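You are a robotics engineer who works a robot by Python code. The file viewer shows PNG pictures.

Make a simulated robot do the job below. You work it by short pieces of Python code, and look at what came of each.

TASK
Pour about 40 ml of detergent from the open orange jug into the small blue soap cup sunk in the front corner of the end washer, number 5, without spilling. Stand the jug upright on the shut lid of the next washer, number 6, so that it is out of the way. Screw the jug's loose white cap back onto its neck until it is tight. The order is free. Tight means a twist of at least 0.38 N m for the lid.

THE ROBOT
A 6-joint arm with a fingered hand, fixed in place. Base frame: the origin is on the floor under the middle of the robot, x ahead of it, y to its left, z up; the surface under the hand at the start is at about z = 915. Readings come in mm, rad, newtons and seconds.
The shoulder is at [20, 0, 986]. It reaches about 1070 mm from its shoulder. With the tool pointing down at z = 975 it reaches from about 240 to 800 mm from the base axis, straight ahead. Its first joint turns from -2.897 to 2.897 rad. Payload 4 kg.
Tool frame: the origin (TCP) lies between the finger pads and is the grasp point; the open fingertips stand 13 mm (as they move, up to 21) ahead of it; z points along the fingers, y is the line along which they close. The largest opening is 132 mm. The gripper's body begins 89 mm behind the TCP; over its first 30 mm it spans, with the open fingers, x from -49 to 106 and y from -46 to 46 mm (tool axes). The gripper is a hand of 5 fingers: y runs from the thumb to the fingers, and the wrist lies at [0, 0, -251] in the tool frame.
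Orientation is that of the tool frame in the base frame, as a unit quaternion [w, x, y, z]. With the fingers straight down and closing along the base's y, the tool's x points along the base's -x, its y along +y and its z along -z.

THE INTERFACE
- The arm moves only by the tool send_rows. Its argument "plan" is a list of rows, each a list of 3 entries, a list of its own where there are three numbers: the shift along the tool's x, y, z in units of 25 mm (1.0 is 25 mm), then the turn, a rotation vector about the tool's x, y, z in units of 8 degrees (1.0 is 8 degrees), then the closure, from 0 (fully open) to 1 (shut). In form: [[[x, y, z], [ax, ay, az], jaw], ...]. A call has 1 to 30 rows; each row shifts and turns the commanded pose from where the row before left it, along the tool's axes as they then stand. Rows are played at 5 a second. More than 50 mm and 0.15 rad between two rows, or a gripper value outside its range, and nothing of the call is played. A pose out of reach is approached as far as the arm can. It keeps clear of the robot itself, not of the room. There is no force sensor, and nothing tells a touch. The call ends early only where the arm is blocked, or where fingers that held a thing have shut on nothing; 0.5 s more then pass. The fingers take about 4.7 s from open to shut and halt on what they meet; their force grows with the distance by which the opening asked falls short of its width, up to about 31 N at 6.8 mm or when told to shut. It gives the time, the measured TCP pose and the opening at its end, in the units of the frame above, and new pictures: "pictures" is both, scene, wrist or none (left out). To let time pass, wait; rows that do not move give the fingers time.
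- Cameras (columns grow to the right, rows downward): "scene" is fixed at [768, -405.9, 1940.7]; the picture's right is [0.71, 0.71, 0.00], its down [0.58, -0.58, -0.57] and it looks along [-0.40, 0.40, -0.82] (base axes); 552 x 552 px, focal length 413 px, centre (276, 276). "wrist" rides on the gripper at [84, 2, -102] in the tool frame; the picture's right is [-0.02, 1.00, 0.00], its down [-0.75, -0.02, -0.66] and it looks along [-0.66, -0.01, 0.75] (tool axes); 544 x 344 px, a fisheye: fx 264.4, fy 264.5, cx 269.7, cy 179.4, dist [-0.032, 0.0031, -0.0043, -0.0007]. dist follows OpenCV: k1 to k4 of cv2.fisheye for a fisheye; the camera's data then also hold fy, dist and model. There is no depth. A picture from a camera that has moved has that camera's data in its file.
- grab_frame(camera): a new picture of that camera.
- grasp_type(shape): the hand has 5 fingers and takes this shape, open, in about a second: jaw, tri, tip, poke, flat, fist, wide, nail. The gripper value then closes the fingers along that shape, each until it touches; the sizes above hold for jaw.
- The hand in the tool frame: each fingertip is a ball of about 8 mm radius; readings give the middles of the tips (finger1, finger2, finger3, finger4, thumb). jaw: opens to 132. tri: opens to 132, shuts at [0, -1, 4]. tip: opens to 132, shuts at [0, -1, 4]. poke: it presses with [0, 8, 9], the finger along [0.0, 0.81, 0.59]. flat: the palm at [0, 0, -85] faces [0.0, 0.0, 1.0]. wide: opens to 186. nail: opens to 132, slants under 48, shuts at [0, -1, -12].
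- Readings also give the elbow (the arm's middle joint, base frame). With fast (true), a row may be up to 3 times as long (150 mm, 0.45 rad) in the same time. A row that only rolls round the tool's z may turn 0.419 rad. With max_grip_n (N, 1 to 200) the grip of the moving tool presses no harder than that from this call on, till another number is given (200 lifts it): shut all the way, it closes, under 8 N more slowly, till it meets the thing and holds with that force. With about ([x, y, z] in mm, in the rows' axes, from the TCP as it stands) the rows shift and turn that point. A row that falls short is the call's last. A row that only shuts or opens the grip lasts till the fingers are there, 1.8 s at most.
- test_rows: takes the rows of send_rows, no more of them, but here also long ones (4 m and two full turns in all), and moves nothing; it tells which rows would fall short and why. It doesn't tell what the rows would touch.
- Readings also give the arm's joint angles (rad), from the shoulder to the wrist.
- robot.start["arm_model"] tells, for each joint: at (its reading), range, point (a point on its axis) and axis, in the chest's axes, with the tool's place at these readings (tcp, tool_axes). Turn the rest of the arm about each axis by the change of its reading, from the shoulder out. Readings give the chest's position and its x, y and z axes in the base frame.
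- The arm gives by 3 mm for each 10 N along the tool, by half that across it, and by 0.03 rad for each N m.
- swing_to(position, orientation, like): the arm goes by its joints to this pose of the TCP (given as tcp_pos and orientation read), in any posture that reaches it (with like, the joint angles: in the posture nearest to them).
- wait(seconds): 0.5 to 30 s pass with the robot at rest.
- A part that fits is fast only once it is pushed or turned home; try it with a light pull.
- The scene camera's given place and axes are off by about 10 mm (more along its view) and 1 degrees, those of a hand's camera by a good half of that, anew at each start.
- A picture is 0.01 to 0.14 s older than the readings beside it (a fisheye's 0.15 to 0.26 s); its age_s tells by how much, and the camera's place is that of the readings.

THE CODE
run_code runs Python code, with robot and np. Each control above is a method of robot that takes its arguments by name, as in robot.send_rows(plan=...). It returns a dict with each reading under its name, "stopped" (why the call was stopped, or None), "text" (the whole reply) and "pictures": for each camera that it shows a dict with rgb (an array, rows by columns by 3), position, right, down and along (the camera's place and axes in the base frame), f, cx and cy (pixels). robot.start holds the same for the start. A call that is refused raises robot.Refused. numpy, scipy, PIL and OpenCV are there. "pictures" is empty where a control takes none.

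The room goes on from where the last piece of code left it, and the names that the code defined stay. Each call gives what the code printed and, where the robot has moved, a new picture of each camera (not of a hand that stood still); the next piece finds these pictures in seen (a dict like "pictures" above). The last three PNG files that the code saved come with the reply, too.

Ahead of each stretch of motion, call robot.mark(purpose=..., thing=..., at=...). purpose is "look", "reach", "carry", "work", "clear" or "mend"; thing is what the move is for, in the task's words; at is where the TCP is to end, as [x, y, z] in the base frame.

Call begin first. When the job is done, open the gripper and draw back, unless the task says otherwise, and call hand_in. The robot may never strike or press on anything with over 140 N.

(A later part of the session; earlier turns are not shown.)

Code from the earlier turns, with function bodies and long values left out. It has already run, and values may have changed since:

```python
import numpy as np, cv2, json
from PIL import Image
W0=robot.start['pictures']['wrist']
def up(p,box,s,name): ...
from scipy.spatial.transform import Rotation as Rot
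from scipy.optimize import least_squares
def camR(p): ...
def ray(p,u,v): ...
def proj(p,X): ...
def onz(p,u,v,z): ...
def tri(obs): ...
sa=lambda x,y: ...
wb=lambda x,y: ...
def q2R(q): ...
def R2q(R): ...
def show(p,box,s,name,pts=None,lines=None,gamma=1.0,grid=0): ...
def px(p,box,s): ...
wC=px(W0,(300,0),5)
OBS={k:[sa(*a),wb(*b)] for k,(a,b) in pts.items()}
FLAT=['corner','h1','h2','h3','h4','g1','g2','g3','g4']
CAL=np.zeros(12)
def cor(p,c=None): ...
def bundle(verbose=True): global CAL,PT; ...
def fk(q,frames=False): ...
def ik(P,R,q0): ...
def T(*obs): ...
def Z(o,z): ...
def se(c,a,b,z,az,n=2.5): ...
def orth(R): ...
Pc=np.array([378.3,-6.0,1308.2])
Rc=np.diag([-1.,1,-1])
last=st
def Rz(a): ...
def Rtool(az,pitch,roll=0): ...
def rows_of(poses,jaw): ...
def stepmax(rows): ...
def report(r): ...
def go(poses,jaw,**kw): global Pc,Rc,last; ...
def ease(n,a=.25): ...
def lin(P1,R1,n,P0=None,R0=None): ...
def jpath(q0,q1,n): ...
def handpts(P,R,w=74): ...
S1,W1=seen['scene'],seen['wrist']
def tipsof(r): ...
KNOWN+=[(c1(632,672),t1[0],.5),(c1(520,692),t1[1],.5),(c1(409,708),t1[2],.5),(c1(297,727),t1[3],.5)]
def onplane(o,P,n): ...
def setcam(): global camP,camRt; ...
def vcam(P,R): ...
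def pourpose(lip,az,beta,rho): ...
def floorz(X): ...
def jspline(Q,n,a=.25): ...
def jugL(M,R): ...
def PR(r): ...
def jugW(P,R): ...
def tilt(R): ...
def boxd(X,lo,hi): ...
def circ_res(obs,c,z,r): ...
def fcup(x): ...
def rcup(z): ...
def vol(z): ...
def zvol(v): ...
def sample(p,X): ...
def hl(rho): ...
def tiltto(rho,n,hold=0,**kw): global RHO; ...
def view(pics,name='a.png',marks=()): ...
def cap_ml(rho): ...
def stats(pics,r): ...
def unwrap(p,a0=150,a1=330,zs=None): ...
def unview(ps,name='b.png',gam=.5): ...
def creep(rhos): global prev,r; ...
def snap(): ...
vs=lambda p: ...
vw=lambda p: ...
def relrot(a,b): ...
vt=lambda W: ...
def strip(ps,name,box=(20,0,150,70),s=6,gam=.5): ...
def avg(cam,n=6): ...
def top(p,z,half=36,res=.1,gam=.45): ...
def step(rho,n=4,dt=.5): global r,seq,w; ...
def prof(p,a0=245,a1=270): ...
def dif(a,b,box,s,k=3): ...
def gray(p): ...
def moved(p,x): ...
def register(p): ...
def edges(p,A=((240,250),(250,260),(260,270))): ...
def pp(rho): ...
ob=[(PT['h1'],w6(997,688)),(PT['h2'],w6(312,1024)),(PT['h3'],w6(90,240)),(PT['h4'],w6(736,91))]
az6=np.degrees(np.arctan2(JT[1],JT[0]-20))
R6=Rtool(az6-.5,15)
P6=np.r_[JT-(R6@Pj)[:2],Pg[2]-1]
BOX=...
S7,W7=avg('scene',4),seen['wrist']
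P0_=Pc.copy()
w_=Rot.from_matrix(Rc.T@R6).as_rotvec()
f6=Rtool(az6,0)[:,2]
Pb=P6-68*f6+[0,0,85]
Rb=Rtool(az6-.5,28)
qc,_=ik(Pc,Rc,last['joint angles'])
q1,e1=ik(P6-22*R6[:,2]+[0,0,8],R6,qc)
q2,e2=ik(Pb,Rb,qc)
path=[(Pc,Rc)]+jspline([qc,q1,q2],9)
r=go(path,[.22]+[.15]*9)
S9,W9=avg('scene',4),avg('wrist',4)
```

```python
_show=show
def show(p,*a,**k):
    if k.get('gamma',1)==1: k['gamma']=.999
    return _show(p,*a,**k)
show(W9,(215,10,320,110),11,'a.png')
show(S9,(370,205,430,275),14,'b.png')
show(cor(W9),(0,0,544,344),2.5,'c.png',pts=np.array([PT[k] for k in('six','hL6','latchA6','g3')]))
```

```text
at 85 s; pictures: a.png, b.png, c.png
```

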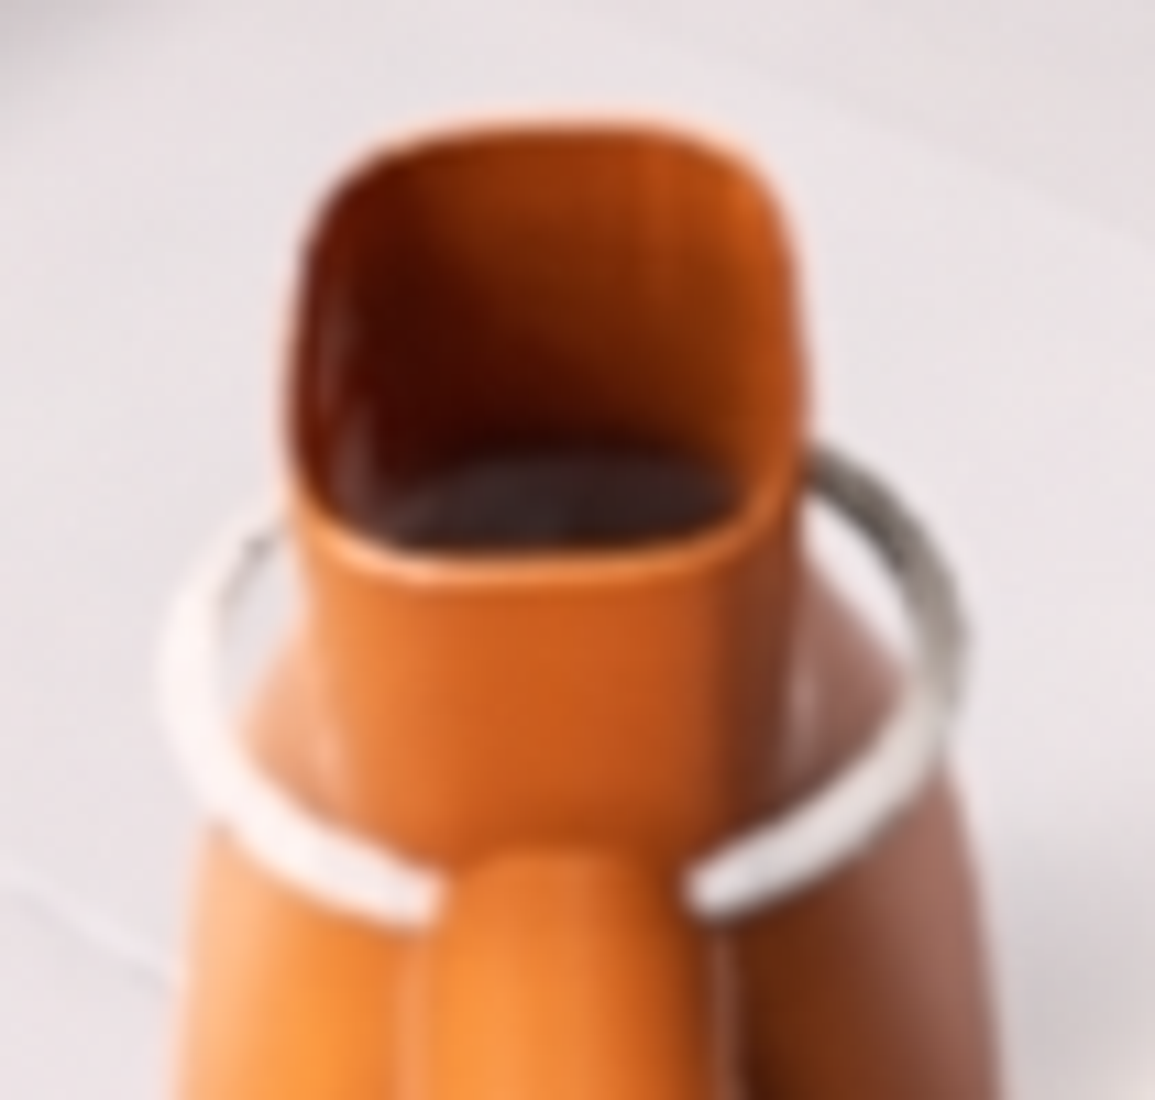

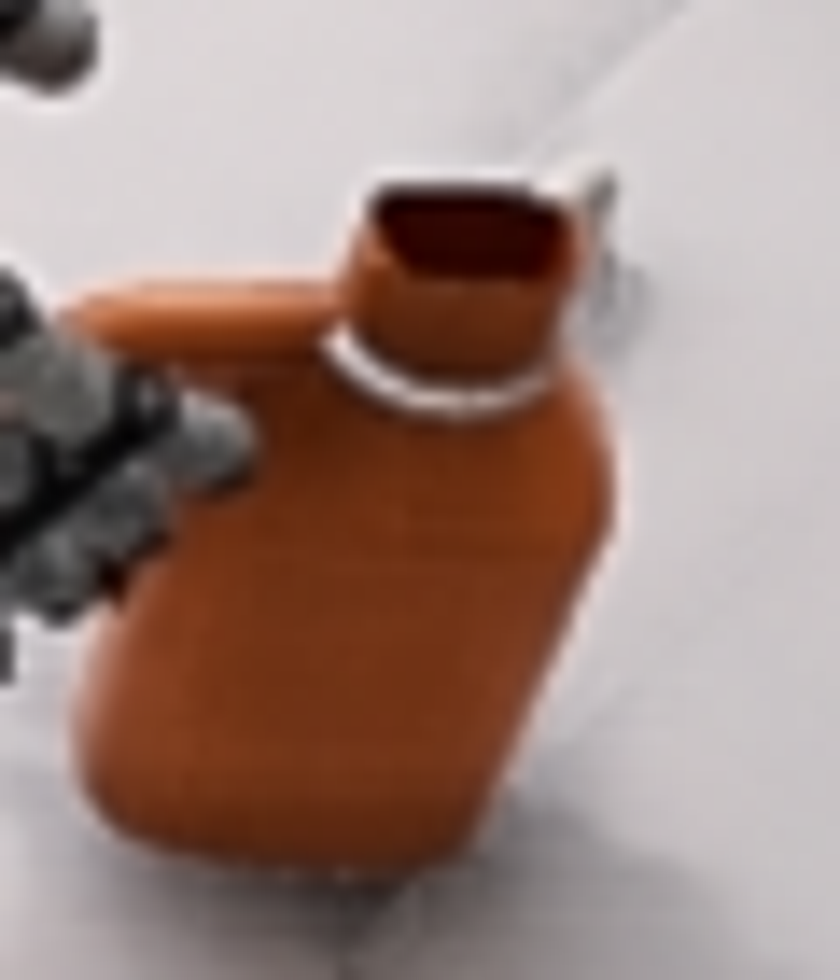

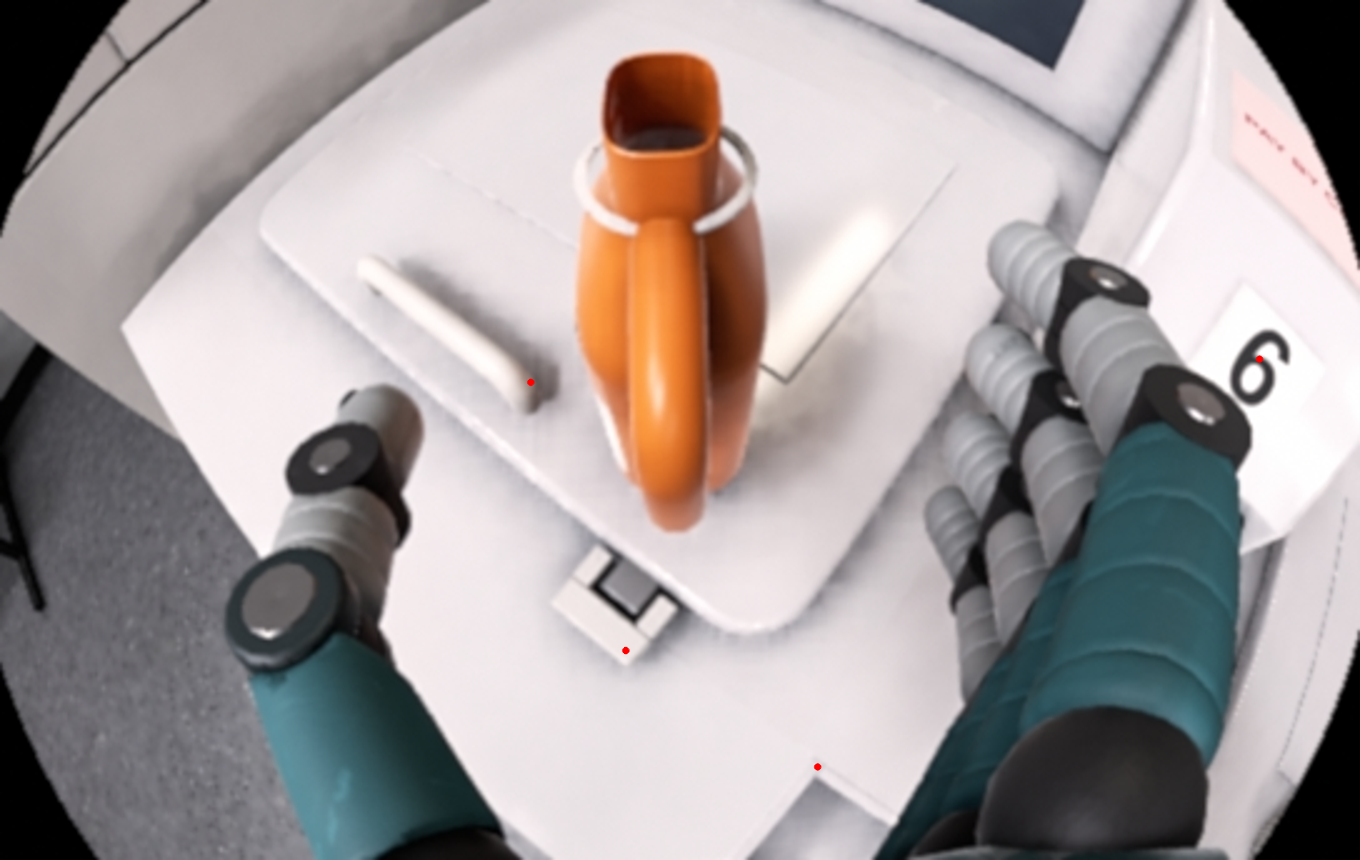

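```python
w9=px(W9,(0,0),2.5);w9z=px(W9,(215,10),11);s9z=px(S9,(370,205),14);w7=px(W7,(0,0),2.5);s7=px(S7,(330,170),8)
OBS['six']+=[w9(1259,367),w7(1277,548)];OBS['g3'].append(w9(817,775));OBS['latchA6']=[s7(171,668),wC(679,247),w9(626,666)]
OBS.pop('hL6')
OBS['pan6']=[s7(510,827),w9(786,383)];OBS['cor6']=[s7(624,15),w9(121,326),w7(96,483)];FLAT.append('cor6')
OBS['mouth6']=[w9z(549,330),s9z(475,233)]
for k,(X,o) in zip(('h1','h2','h3','h4'),ob): OBS[k].append(o)
def bundle(verbose=True):
    global CAL,PT,NU
    names=list(OBS);X0=[tri([(cor(o[0]),o[1],o[2]) for o in OBS[n]])[0] for n in names]
    ims={id(o[0]):o[0] for n in names for o in OBS[n]};ims.update({id(k[0][0]):k[0][0] for k in KNOWN});ws=[i for i in ims if 'dist' in ims[i]];nw=len(ws)
    def res(x,v=False):
        c=x[:12];nu=x[12:12+6*nw].reshape(-1,6);X=dict(zip(names,x[12+6*nw:].reshape(-1,3)));r=[c/np.array([7,7,12,.7,.7,.7,3.5,3.5,5,.4,.4,.4]),(nu/[.7,.7,.7,.12,.12,.12]).ravel()]
        C0={i:cor(p,c) for i,p in ims.items()};C=dict(C0)
        for i,n_ in zip(ws,nu): C[i]=moved(C0[i],n_)
        for n in names:
            e=[proj(C[id(p)],X[n])[0]-[u,v_] for p,u,v_ in OBS[n]];r+=[a/.5 for a in e]
            if v: print(n,X[n].round(1),np.round(np.ravel(e),1))
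        for (p,u,v_),Y,s in KNOWN: r.append((proj(C0[id(p)],Y)[0]-[u,v_])/s)
        z=np.array([X[n][2] for n in FLAT]);r.append((z-z.mean())/.5)
        return np.concatenate(r)
    s=least_squares(res,np.r_[CAL,np.zeros(6*nw),np.ravel(X0)],loss='soft_l1',f_scale=2,max_nfev=15)
    CAL=s.x[:12];PT=dict(zip(names,s.x[12+6*nw:].reshape(-1,3)));NU=dict(zip(ws,s.x[12:12+6*nw].reshape(-1,6)))
    if verbose: res(s.x,True)
    print('CAL',CAL,np.sqrt(np.diag(np.linalg.inv(s.jac.T@s.jac)))[:12])
bundle();setcam()
N6=PT['mouth6'];CP=PT['cap']
L=[se(N6,20,13.5,N6[2],az6,3.2),se(N6,23.5,23.5,N6[2]-24,0,2)]
show(moved(W9,NU[id(W9)]),(215,10,320,110),8,'a.png',lines=L)
show(cor(S9),(370,205,430,275),10,'b.png',lines=L)
L=[se(CP,24,24,CP[2],0,2),se(CP,24,24,CP[2]-22,0,2)]
show(cor(W0),(225,65,275,115),12,'/tmp/1.bmp',lines=L,gamma=2);show(cor(W1),(53,53,103,103),12,'/tmp/2.bmp',lines=L,gamma=2);show(cor(S9),(275,335,308,368),18.19,'/tmp/3.bmp',lines=L,gamma=2)
Image.fromarray(np.hstack([np.array(Image.open(f'/tmp/{i}.bmp')) for i in(1,2,3)])).save('c.png')
```

```text
corner [ 288.1 -542.5  915.2] [ 0.  -0.2 -0.2 -0.4  0.3 -0.4]
h1 [ 308.2 -512.1  914.9] [ 0.1 -0.  -0.5 -0.4  0.  -0.2 -0.1 -0.4 -0.  -0. ]
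h2 [ 308.5 -430.9  915.1] [ 0.3 -0.1  0.1 -0.2  0.3  0.  -0.   0.   0.3 -0.3  0.1 -0.1]
h3 [ 389.  -430.8  915.3] [ 0.5  0.2  0.4  0.  -0.6  0.3  0.1 -0.1  0.3 -0.1  0.3  0. ]
h4 [ 389.2 -511.6  915.3] [-0.5  0.4 -0.2  0.2  0.   0.2  0.  -0.1 -0.2  0.  -0.5  0.2]
cap [480.9 -50.3 956.5] [ 0.2  0.4  0.   0.3 -0.2  0.3]
latchA [ 379.3 -336.9  927.3] [ 0.  -0.3  0.3 -0.4  0.6 -0.1]
latchB [ 379.9 -294.8  926.1] [ 0.1  0.2 -0.1  0.2 -0.2  0.2]
mouth [ 501.3 -340.5 1105. ] [-0.2 -0.   0.   0.3 -0.2 -0. ]
five [ 582.6 -472.  1058.9] [ 0.1  0.  -0.   0.  -0.   0.1]
handleL [ 438.5 -224.   955.8] [-0. -0.  0.  0.]
g1 [307.4 153.8 915.1] [-0.3  0.1  0.2  0.1]
g2 [307.5 234.8 915.1] [ 0.2 -0.2 -0.1 -0. ]
g3 [388.5 235.5 915.2] [ 0.2  0.  -0.2  0.2 -0.1  0.1]
six [ 583.5  194.2 1057.1] [ 0.2  0.3  0.2  0.  -0.3 -0.1  0.3  0.2]
latchA6 [377.6 331.2 924.1] [-0.6 -0.6 -0.2 -0.3  0.1 -0.3]
start [ 869.6 -130.5  988.6] [-0.1  0.   0.1  0. ]
b1 [867.9 -72.4 987.1] [ 0.1 -0.1 -0.2 -0.1]
b4 [869.2  55.  986.9] [-0.2  0.1  0.2  0.1]
led [ 878.3   12.3 1009.5] [ 0.1 -0.1 -0.2 -0.1]
pan1 [ 888.6   83.5 1035.3] [-0.2  0.2  0.3  0.2]
labA [ 482.9 -298.9 1018.9] [ 0. -0.  0.  0.]
labB [ 482.4 -297.3  959. ] [-0.2  0.1 -0.1 -0.1]
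pan6 [520.5 353.  934.3] [-0.  0. -0. -0.]
cor6 [285.1 778.2 915.1] [-0.4  0.6  0.   0.6 -0.2 -1.2]
mouth6 [ 482.5  385.  1105.4] [ 0.   0.   0.1 -0.1]
CAL [ 7.364  5.62  10.143  0.666  0.229  0.039 -2.266  0.559  3.969 -0.027 -0.591  0.641] [1.582 2.035 1.381 0.135 0.098 0.086 0.924 0.65  0.753 0.128 0.136 0.098]
at 85 s; pictures: a.png, b.png, c.png
```

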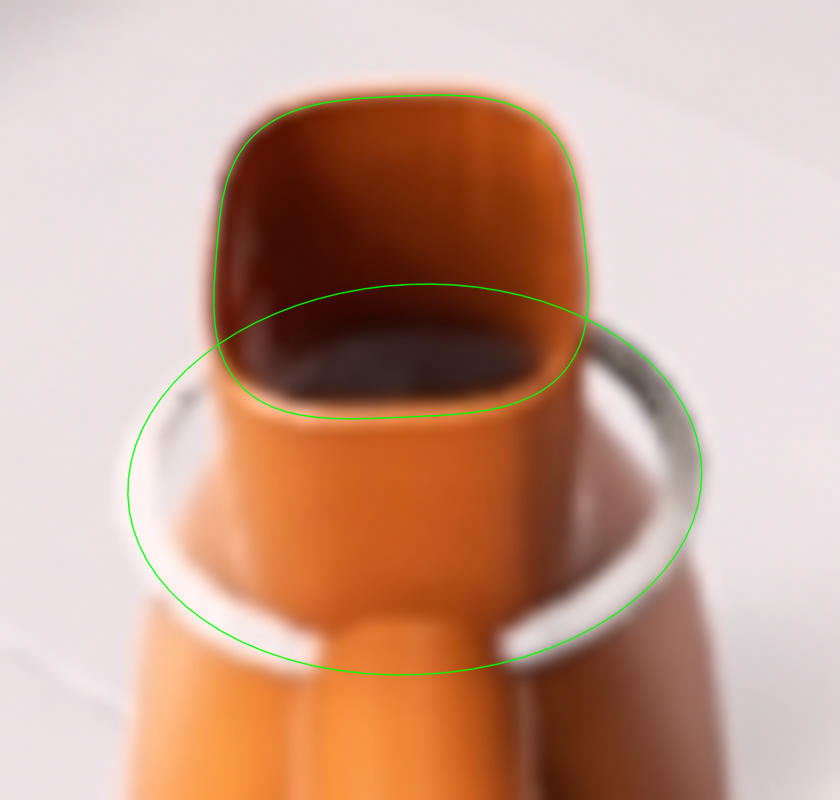

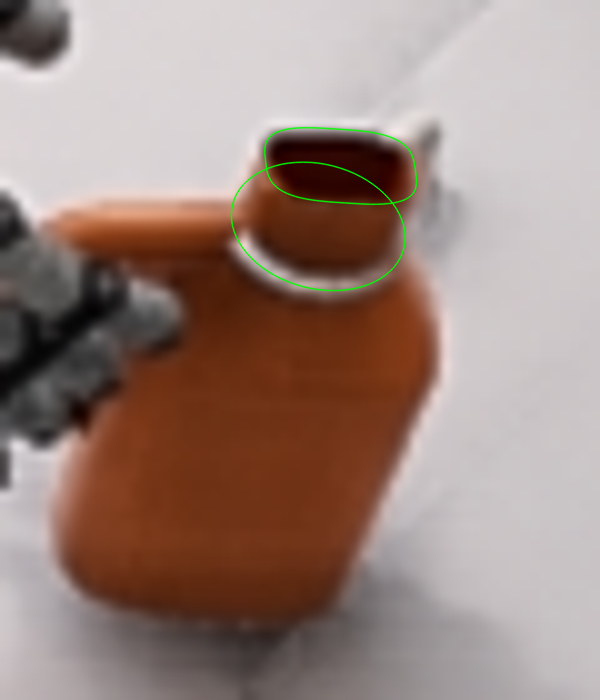

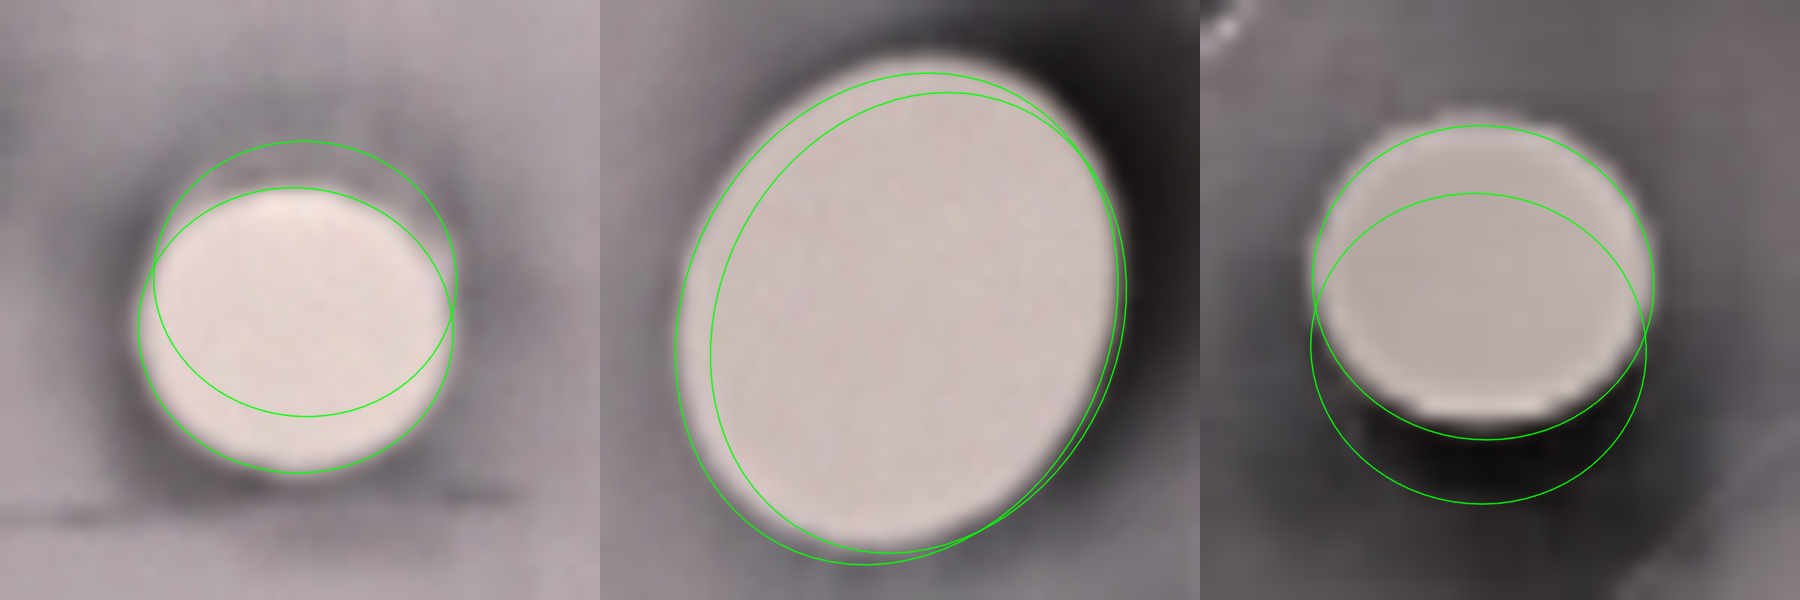

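```python
def Rdown(yaw): return Rtool(yaw,90)      # tool x points to azimuth yaw
def azof(p): return np.degrees(np.arctan2(p[1],p[0]-20))
def qdown(P,j7):
    a=azof(P);R=Rdown(a-np.degrees(j7-np.pi/2));q,e=ik(np.array(P,float),R,[-np.radians(a),.3,0,1.5,0,1.2,j7]);return q,e,R
Pa=np.r_[CP[:2],1005];qa,e,Ra=qdown(Pa,-1.0);print(qa,e)
qc,_=ik(Pc,Rc,last['joint angles'])
q1,e=ik(Pc+[5,-25,65],Rtool(36,36,-12),qc);print(q1,e)
q2=(q1+qa)/2;q2[1]-=.06
path=jspline([qc,q1,q2,qa],30,a=.18);path[-1]=(Pa,Ra)
JW=np.vstack(jugL(N6,Rz(az6)))
def handT(P,R): return np.vstack([handpts(P,R),P+np.array([[x,105,z] for x in(-35,35) for z in(-20,-50)])@R.T])
for P,R in path[::3]: X=handT(P,R);print(P.round(),int(np.linalg.norm(X[:,None]-JW[None],axis=2).min()),[int(boxd(X,*b)) for b in BOX[2:]])
print(stepmax(rows_of(path,0)))
```

```text
[ 0.109  0.231  0.     1.923  0.     0.988 -1.   ] 2.686699384161092e-13
[-0.656 -0.134  0.     2.225  0.023  0.109  1.375] 5.20649009537098e-13
[ 426.  332. 1089.] 75 [77, 81, 137, 332, 265]
[ 430.  323. 1125.] 80 [98, 90, 166, 344, 283]
[ 434.  298. 1150.] 80 [127, 98, 188, 355, 298]
[ 454.  257. 1138.] 67 [126, 82, 191, 341, 279]
[ 479.  202. 1118.] 116 [121, 62, 229, 313, 247]
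[ 497.  143. 1096.] 165 [103, 49, 293, 258, 192]
[ 502.   91. 1075.] 187 [84, 21, 312, 186, 125]
[ 501.   39. 1051.] 226 [62, 13, 343, 118, 75]
[ 492.  -12. 1025.] 274 [79, 39, 365, 60, 58]
[ 483.  -44. 1008.] 293 [97, 71, 379, 39, 55]
(np.float64(22.448736269049498), np.float64(0.10028141637985466))
at 85 s; pictures: none, as the robot has not moved
```

```python
robot.mark(purpose='reach',thing='white cap',at=[481,-50,951])
g=robot.grasp_type(shape='tri');print(g['fingertips'],g['grip_width'])
FT=np.array(g['fingertips'])
def handT(P,R): return np.vstack([handpts(P,R),P+FT@R.T])
q2[1]-=.07
path=jspline([qc,q1,q2,qa],26,a=.2);path[-1]=(Pa,Ra)
cl=np.min([[int(np.linalg.norm(handT(P,R)[:,None]-JW[None],axis=2).min())]+[int(boxd(handT(P,R),*b)) for b in BOX[2:]] for P,R in path],0);print(cl,stepmax(rows_of(path,0)))
assert cl.min()>20
r=go(path,np.r_[np.zeros(14),np.linspace(.03,.4,12)]);print(r['fingertips'])
```

```text
[[34.7, 101.8, -10.8], [12.1, 73.6, 5.6], [-12.2, 73.5, 5.4], [-34.6, 101.8, -12.5], [-0.1, -76.6, 3.9]] 131.9
[ 71  76  24 137  37  53] (np.float64(26.210809924898477), np.float64(0.12270851325707459))
t 91.9 stop None P [ 480.2  -50.2 1004.2] dP [-0.7  0.1 -0.8] dR(base) [ 0.001 -0.003  0.001] w 81.1 q [0.106, 0.23, 0.0, 1.927, 0.0, 0.984, -0.998]
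[[34.9, 102.7, -12.2], [12.4, 47.0, 5.7], [-12.2, 47.7, 6.3], [-34.6, 101.8, -12.5], [-0.4, -51.4, 3.4]]
at 92 s; pictures: scene, wrist
```

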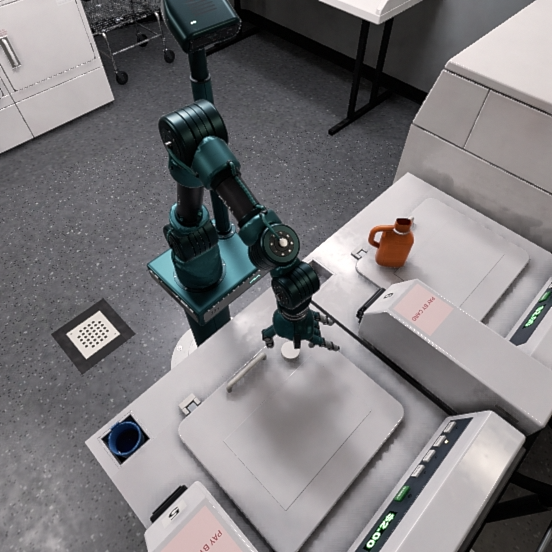

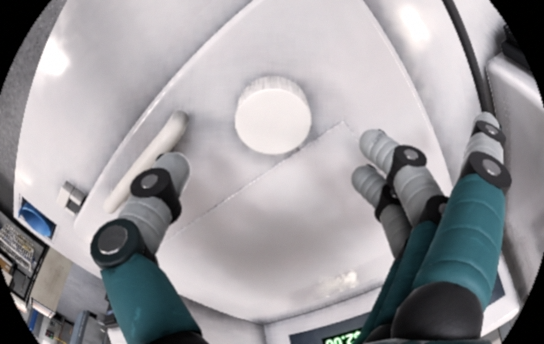

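```python
S10,W10=seen['scene'],avg('wrist',4);r10=last
L=[se(CP,24.3,24.3,957.5,0,2),se(CP,24.3,24.3,934,0,2)]
show(cor(W10),(220,60,360,170),8,'a.png',gamma=2)
show(cor(W10),(220,60,360,170),8,'b.png',lines=L,gamma=2)
```

```text
at 92 s; pictures: a.png, b.png
```

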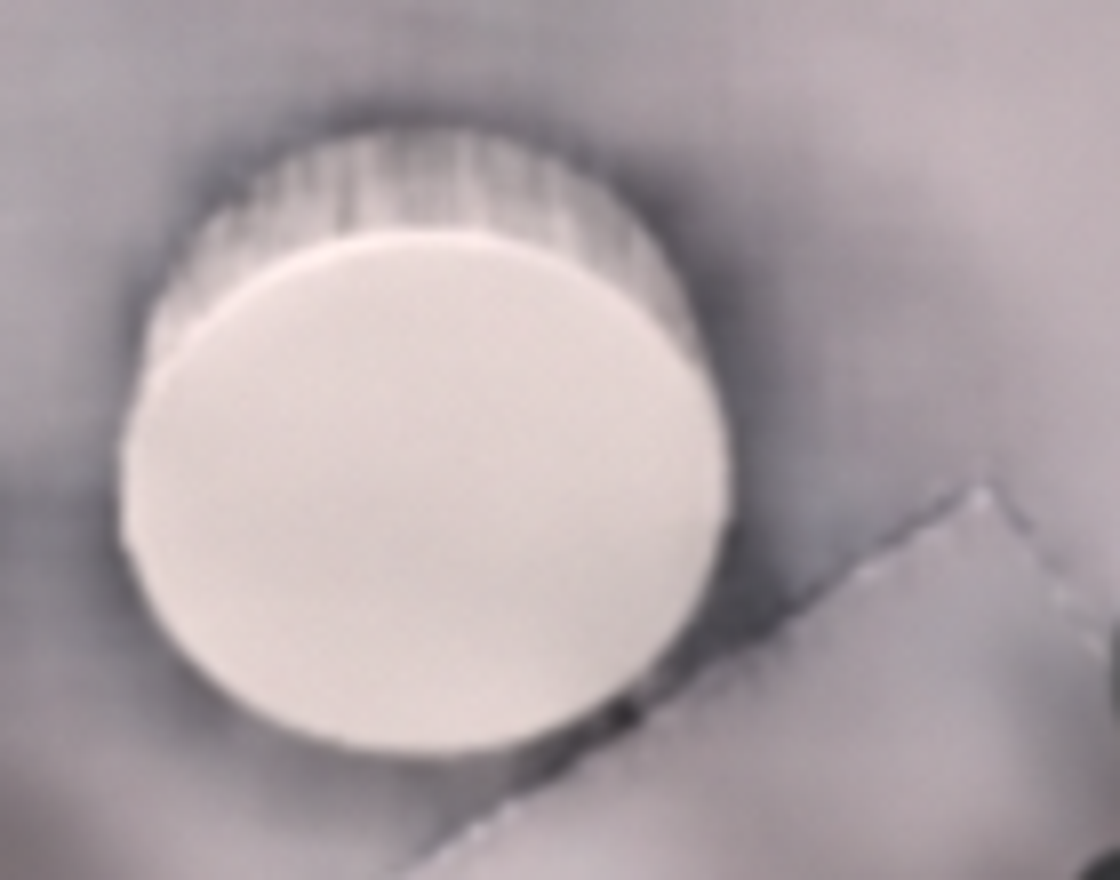

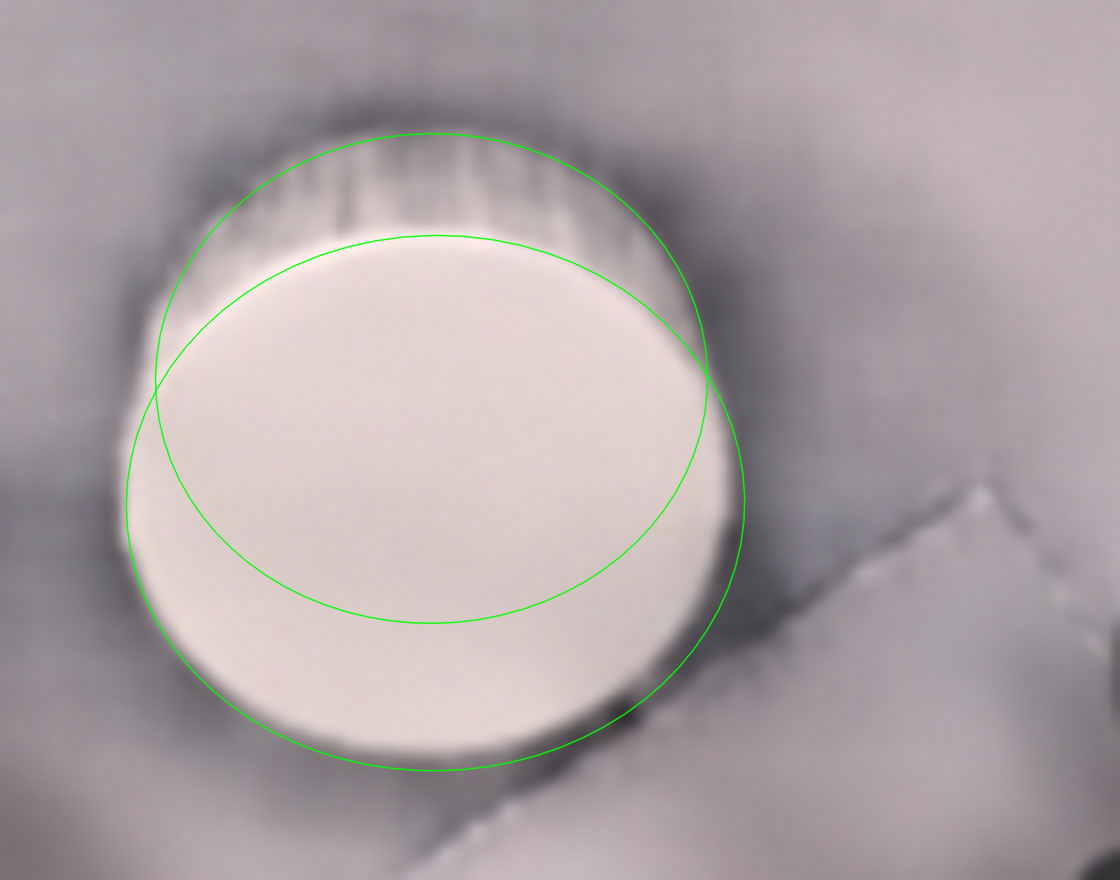

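```python
Pk=np.array([480.4,-50.6,953.3]);qk,e,Rk=qdown(Pk,-1.85);print(qk,e)
w_=Rot.from_matrix(Rc.T@Rk).as_rotvec()
path=[(Pc+(Pk-Pc)*s,Rc@Rot.from_rotvec(w_*k).as_matrix()) for s,k in zip([.04,.13,.26,.40,.54,.68,.81,.91,.97,1],[.08,.24,.41,.58,.75,.9,.98,1,1,1])]+[(Pk,Rk)]
robot.mark(purpose='reach',thing='white cap',at=Pk.round().tolist())
r=go(path,[.4]*4+[.45]*3+[.5]*3+[1]);print(r['fingertips'])
```

```text
[ 0.109  0.289  0.     2.003  0.     0.849 -1.85 ] 3.4318879817149165e-13
t 96.2 stop None P [481.1 -48.9 952.3] dP [ 0.7  1.7 -1. ] dR(base) [0.004 0.    0.003] w 39.5 q [0.11, 0.29, 0.0, 2.0, -0.003, 0.852, -1.848]
[[35.0, 91.1, -3.0], [11.7, 27.1, 4.5], [-11.4, 26.1, 5.7], [-34.4, 91.3, -3.3], [0.4, -30.2, 2.2]]
at 96 s; pictures: scene, wrist
```

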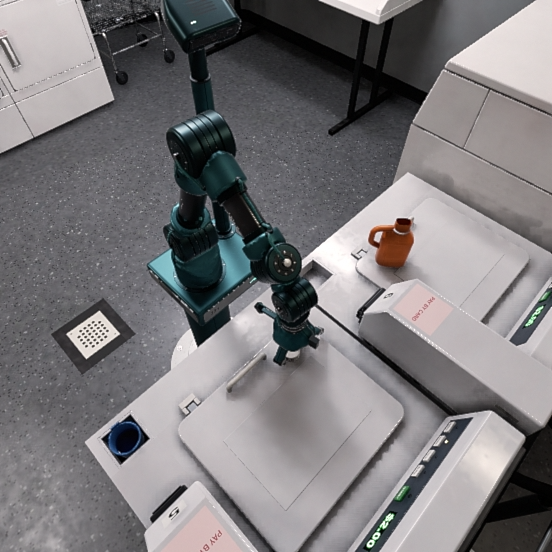

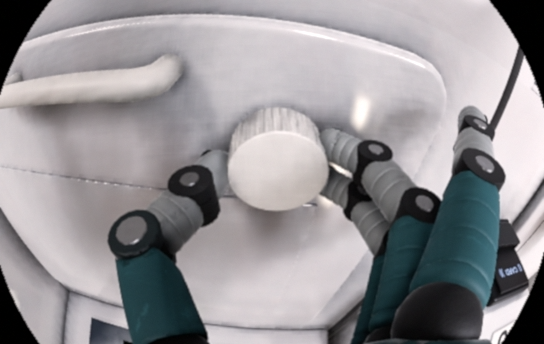

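```python
W11=avg('wrist',4);r11=last
def toolcam(p):
    q=dict(p);q['position']=camP;q['right'],q['down'],q['along']=camRt.T;q['cor']=True;return q
def capL(c,tl=(0,0),r_=24,h=22.5):
    Rt=Rot.from_rotvec(np.radians([tl[0],tl[1],0])).as_matrix();return [np.array(c)+se((0,0),r_,r_,z,0,2)@Rt.T for z in(0,h)]
show(toolcam(W11),(190,90,370,225),7,'a.png',lines=capL((0,0,-4)),pts=np.array(r11['fingertips']),gamma=1.5)
Ph=np.r_[N6[:2],1105.4+19+14];qh,e,Rh=qdown(Ph,-2.8);print(qh,e,qdown(np.r_[N6[:2],1100],-2.8)[0])
qc,_=ik(Pc,Rc,last['joint angles'])
Q=[qc,qdown([475,-45,1020],-1.9)[0],qdown([465,100,1135],-2.2)[0],qdown([476,320,1160],-2.68)[0],qh]
path=jspline(Q,22,a=.25);path[-1]=(Ph,Rh);FT=np.array(r11['fingertips'])
def handC(P,R): return np.vstack([handpts(P,R,45),P+FT@R.T,P+np.vstack(capL((0,0,-4)))@R.T])
for P,R in path[::2]: X=handC(P,R);print(P.round(),int(np.linalg.norm(X[:,None]-JW[None],axis=2).min()),[int(boxd(X,*b)) for b in BOX[2:6]])
print(stepmax(rows_of(path,1)))
```

```text
[-0.694  0.472  0.     1.164  0.     1.506 -2.8  ] 7.600359887344045e-13 [-0.694  0.472  0.     1.27   0.     1.399 -2.8  ]
[480. -51. 957.] 303 [114, 96, 382, 32]
[478. -49. 987.] 300 [113, 98, 381, 32]
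[ 475.  -41. 1032.] 288 [110, 98, 377, 63]
[ 472.    3. 1077.] 243 [106, 91, 345, 124]
[ 467.   66. 1115.] 191 [115, 85, 308, 194]
[ 465.  123. 1148.] 164 [121, 85, 290, 257]
[ 468.  182. 1164.] 140 [132, 91, 271, 314]
[ 472.  247. 1166.] 103 [134, 89, 238, 368]
[ 476.  312. 1161.] 47 [142, 95, 201, 412]
[ 479.  359. 1150.] 25 [156, 112, 174, 442]
[ 482.  382. 1140.] 15 [165, 123, 160, 454]
(np.float64(37.17787667310824), np.float64(0.13112799081225135))
at 96 s; pictures: a.png
```

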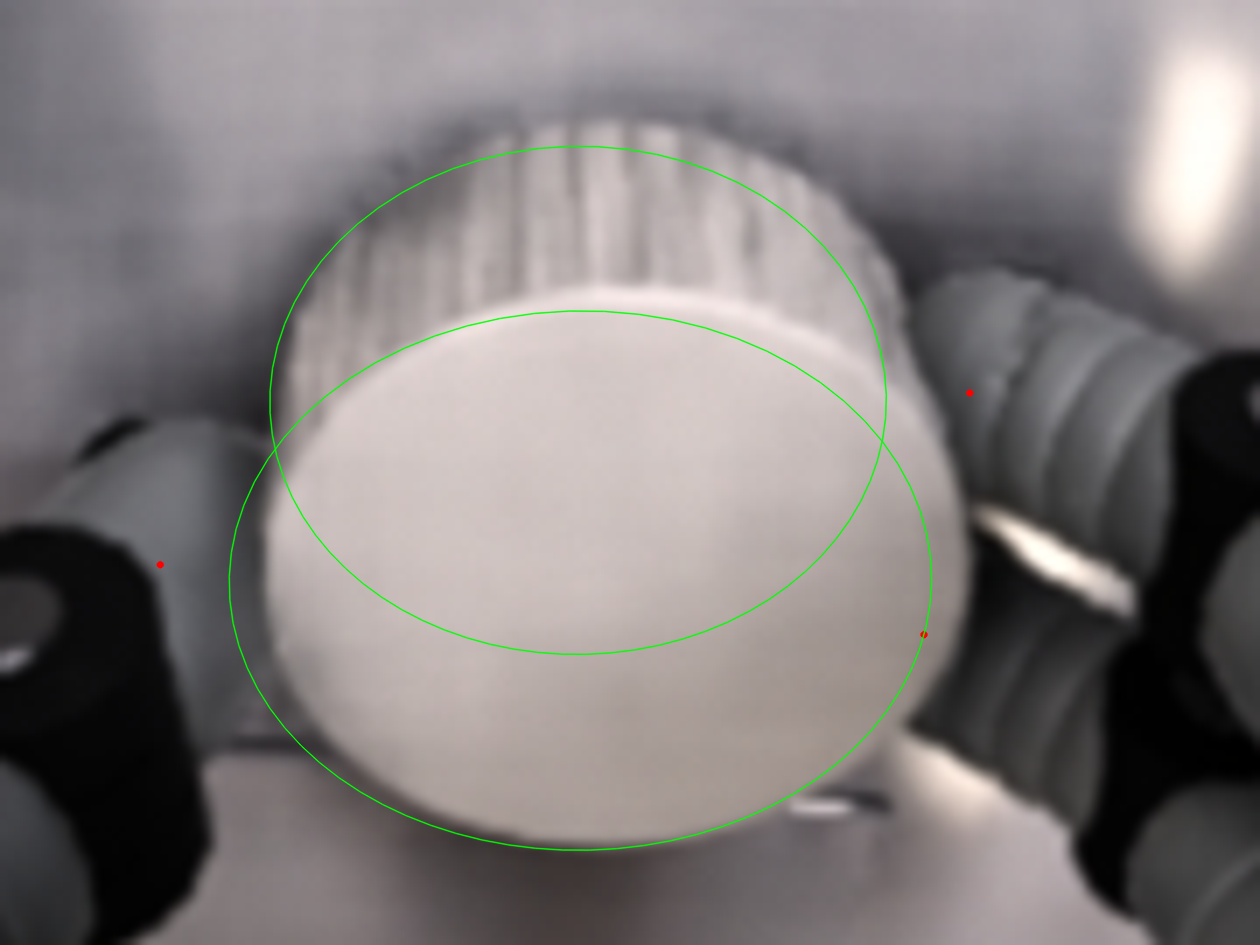

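```python
robot.mark(purpose='carry',thing='white cap to the neck of the jug',at=[482,385,1110])
r=go(path,1);print(r['fingertips']);print(r['text'])
```

```text
t 101.0 stop None P [ 483.2  385.7 1139.4] dP [0.7 0.7 1. ] dR(base) [-0.003 -0.001 -0.004] w 38.9 q [-0.703, 0.475, 0.0, 1.157, 0.059, 1.511, -2.845]
[[35.0, 77.9, 4.1], [11.7, 27.1, 4.5], [-11.4, 26.1, 5.7], [-35.2, 78.0, 3.3], [-0.3, -29.4, 1.7]]
clock: 101.0
tcp_pos: [483.2, 385.7, 1139.4]
orientation: [0.001, 0.819, -0.574, 0.001]
grip_width: 38.9
shape: tri
fingertips: [[35.0, 77.9, 4.1], [11.7, 27.1, 4.5], [-11.4, 26.1, 5.7], [-35.2, 78.0, 3.3], [-0.3, -29.4, 1.7]]
joint angles: [-0.703, 0.475, 0.0, 1.157, 0.059, 1.511, -2.845]
elbow: [208.1, 157.9, 1371.3]
joints allow a turn about the tool's z of: [5.934, -0.349]
chest position: [0.4, -0.6, 985.7]
chest axes: [[1.0, 0.0, 0.0], [0.0, 1.0, 0.0], [0.0, 0.0, 1.0]]
at 101 s; pictures: scene, wrist
```

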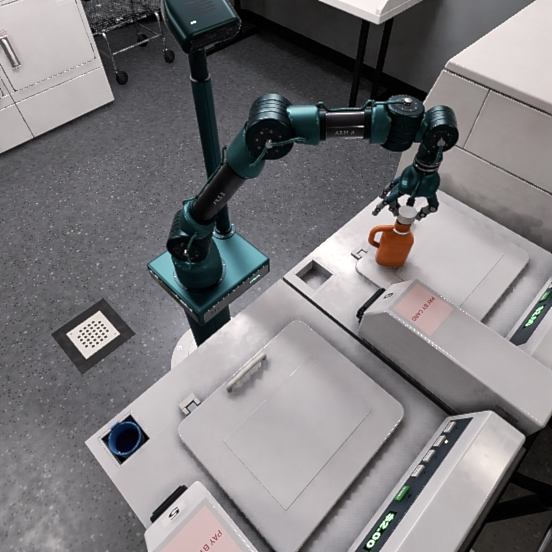

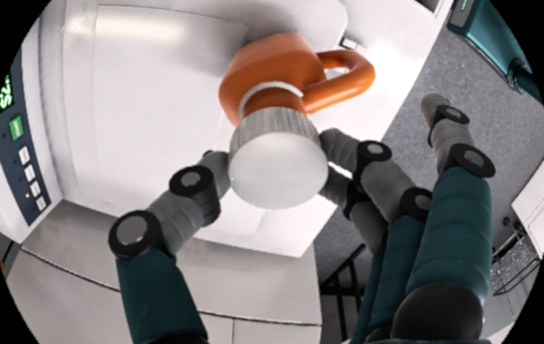

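```python
S12,W12=avg('scene',4),avg('wrist',4);r12=last
show(W12,(190,70,370,225),7,'a.png',gamma=1.3)
L=[se(N6,20,13.5,N6[2],az6,3.2),se(N6,23.5,23.5,N6[2]-24,0,2)]
show(cor(W12),(170,0,390,225),5,'b.png',lines=L)
P,R=PR(r12)
show(cor(S12),(360,160,460,260),10,'c.png',lines=[P+l@R.T for l in capL((1.5,2.5,-4))]+L[:1])
```

```text
at 101 s; pictures: a.png, b.png, c.png
```

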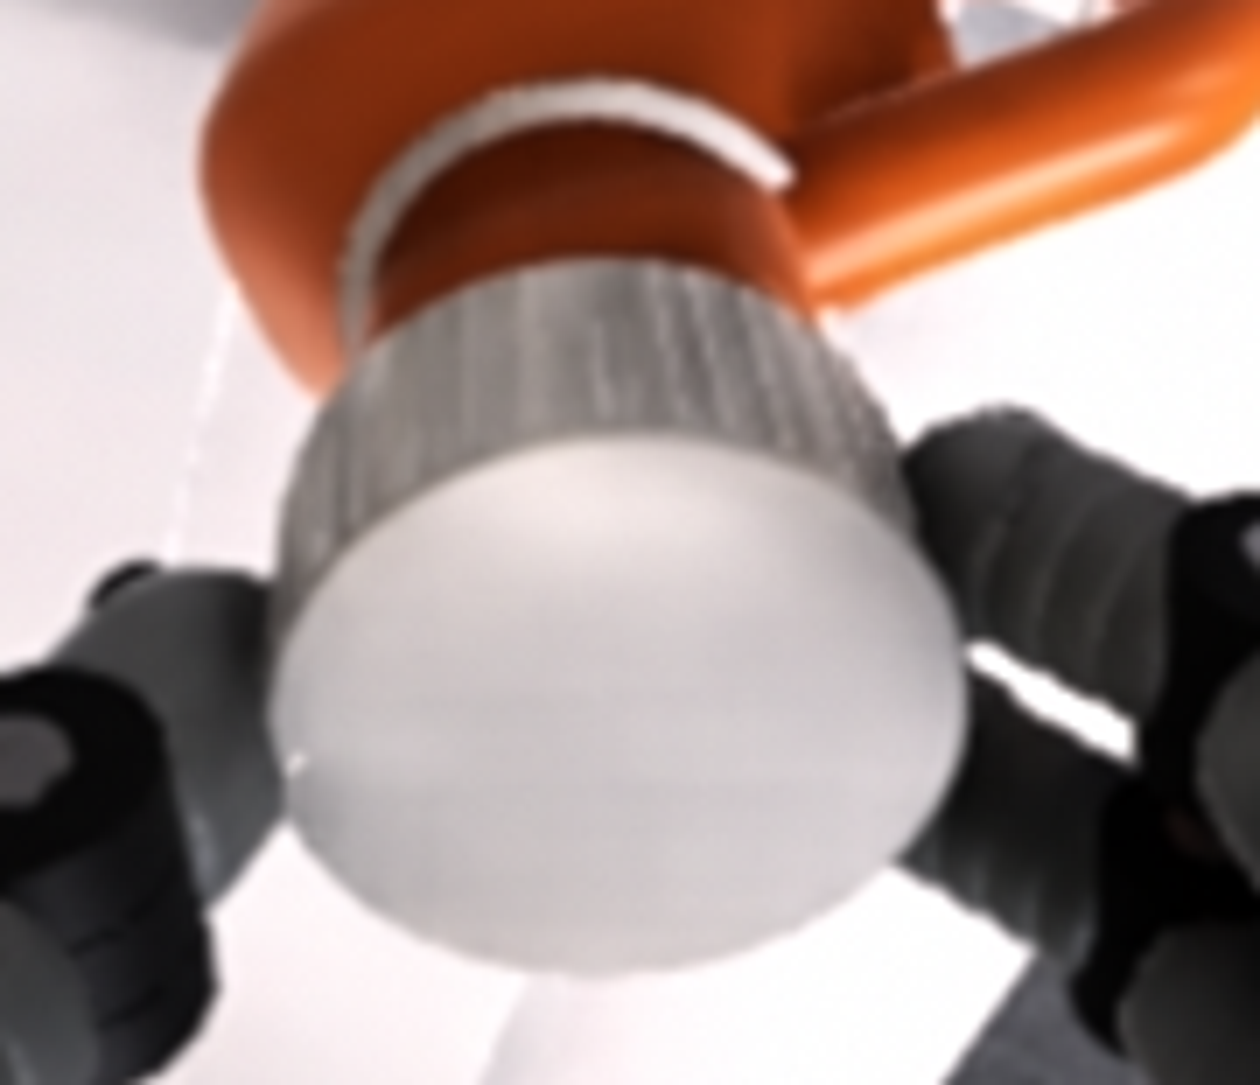

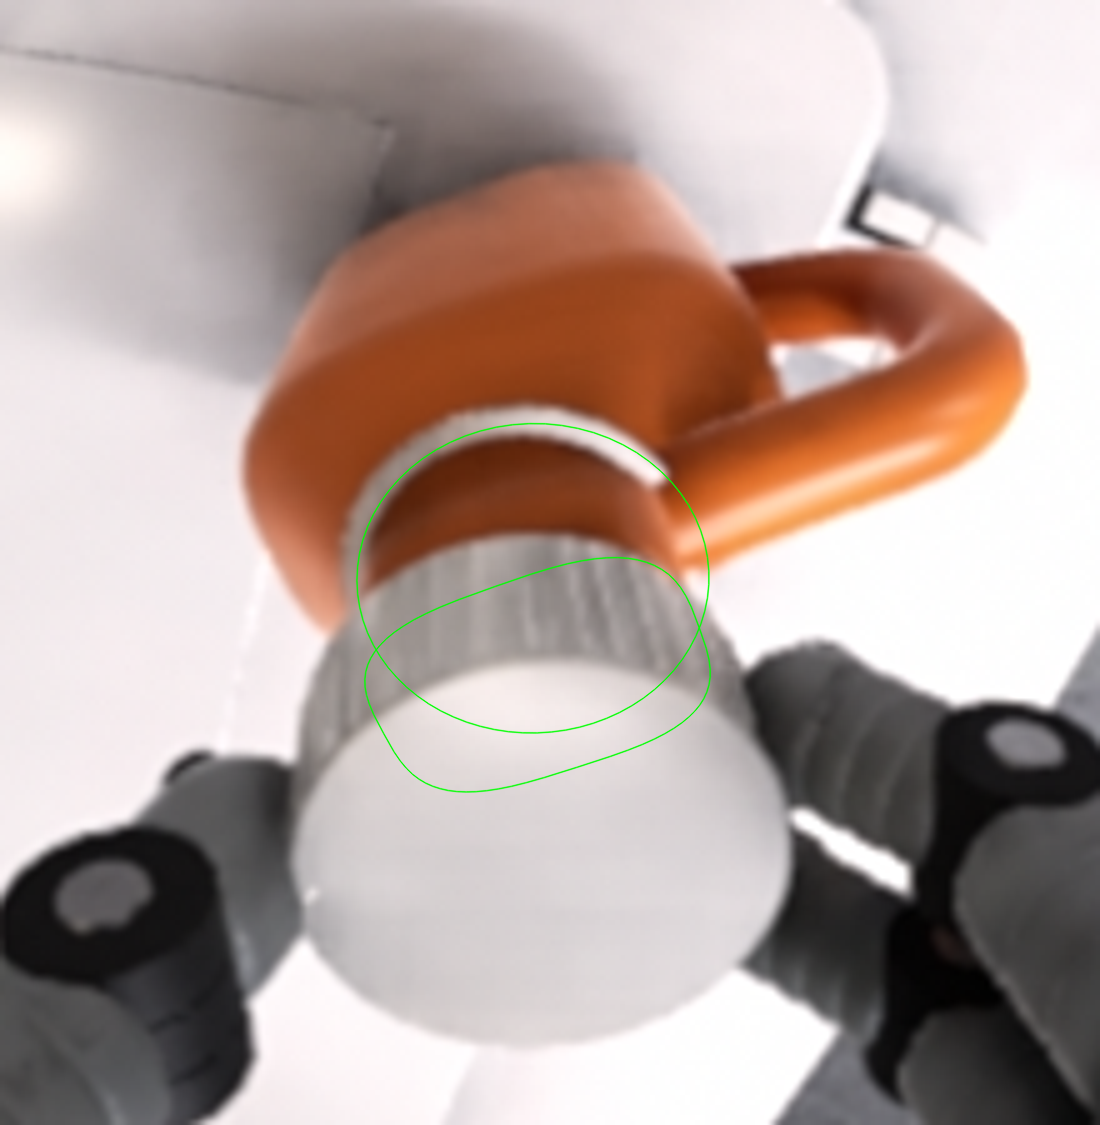

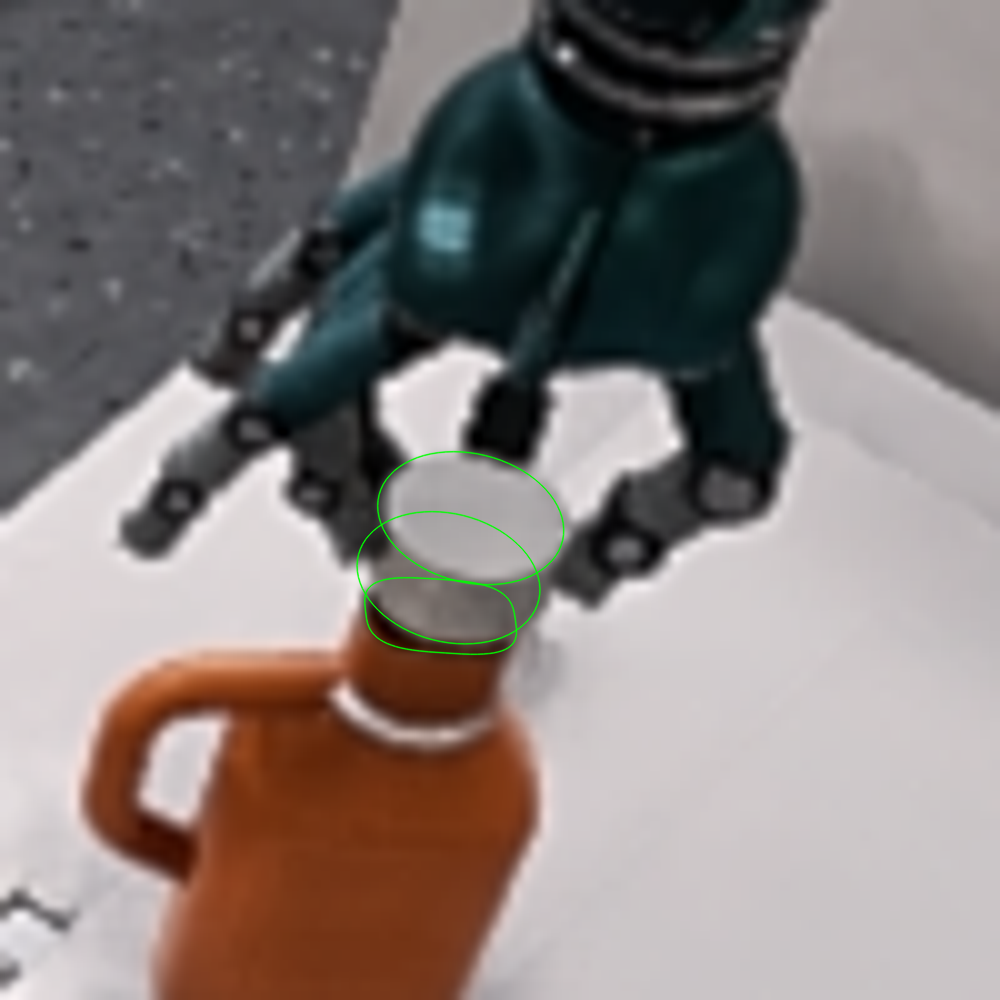

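```python
from scipy.spatial import cKDTree
def circ(r_,n=720):
    t=np.linspace(0,2*np.pi,n,endpoint=False);return np.c_[r_*np.cos(t),r_*np.sin(t),0*t]
def cdist(cam,C,uv):
    U=proj(cam,C);uv=np.array(uv);i=cKDTree(U).query(uv)[1];t=U[(i+1)%len(U)]-U[i-1];t/=np.linalg.norm(t,axis=1)[:,None];d=uv-U[i];return t[:,0]*d[:,1]-t[:,1]*d[:,0]
def fitcap(W,top_,bot_,x0,fix=None):
    cam=toolcam(W)
    def f(x):
        Rt=Rot.from_rotvec(np.radians([x[3],x[4],0])).as_matrix()
        return np.r_[cdist(cam,x[:3]+circ(x[5])@Rt.T,top_)/.4,cdist(cam,x[:3]+(circ(x[5])+[0,0,x[6]])@Rt.T,bot_)/.4,(x[5]-23.9)/.15,(x[6]-fix[0])/fix[1],x[4]/fix[2]]
    s=least_squares(f,x0);print(s.x.round(2),np.sqrt(np.diag(np.linalg.inv(s.jac.T@s.jac))).round(2),s.fun.round(1));return s.x
u=px(W12,(190,70),7);U=lambda L,u=u:[u(*p)[1:] for p in L]
top12=U([(630,432),(500,455),(400,510),(310,605),(272,720),(310,830),(400,915),(500,960),(600,975),(750,952),(880,870),(950,765),(968,690),(935,580),(860,505),(760,452)])
bot12=U([(610,257),(500,272),(420,305),(350,365),(300,450),(720,272),(800,310),(870,385)])
c12=fitcap(W12,top12,bot12,[1.5,2.5,-4,1,1,24,22.5],(22.5,1,10))
u11=px(W11,(190,90),7)
top11=U([(620,285),(480,315),(360,390),(268,560),(310,695),(420,790),(600,838),(780,808),(900,725),(972,560),(925,410),(780,315)],u11)
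bot11=U([(610,120),(500,135),(400,185),(320,280),(720,138),(820,190),(895,275)],u11)
c11=fitcap(W11,top11,bot11,[1.5,2.5,-4,1,1,24,22.5],(22.5,2,1))
ring=U([(590,73),(480,95),(400,150),(352,225),(340,280),(690,92),(780,150)])
Wc=cor(W12)
for z in(1080,1081.4):
    s=least_squares(lambda x:cdist(Wc,circ(x[2])+[x[0],x[1],z],ring),[482,385,23.5]);print(s.x,s.fun.round(1),'tool',R.T@(np.r_[s.x[:2],z]-P))
show(toolcam(W12),(190,70,370,225),7,'a.png',lines=capL(c12[:3],c12[3:5],*c12[5:]),pts=np.array(r12['fingertips']))
show(Wc,(170,0,390,225),5,'b.png',pts=np.array([PT['pan6'],PT['latchA6']]),gamma=2)
```

```text
[ 0.85  2.98 -3.31  2.73  0.75 23.84 25.15] [0.54 0.08 0.65 0.32 0.34 0.15 0.45] [-1.4 -1.1  1.   1.6  0.1  1.9  1.8 -0.1 -1.4 -2.3 -0.2  1.1 -0.   0.9  1.8 -0.1  1.1  0.3 -1.  -1.2 -2.1  0.  -0.8 -0.7 -0.4  2.7  0.1]
[ 1.82  3.   -4.45  1.43 -0.14 23.89 23.74] [0.56 0.09 0.67 0.39 0.37 0.15 0.5 ] [-1.1 -0.1  1.  -0.1  1.5  1.4 -0.4 -1.7 -0.5  0.9 -0.6  1.   0.5 -0.7 -1.4 -1.4  1.2  1.1 -0.9 -0.   0.6 -0.1]
[484.617 383.578  23.84 ] [-0.   0.1  0.   0.  -0.  -0.1  0.1] tool [ 2.312 -0.637 59.406]
[484.857 382.919  23.629] [-0.   0.1  0.   0.  -0.  -0.1  0.1] tool [ 3.018 -0.637 58.008]
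at 101 s; pictures: a.png, b.png
```

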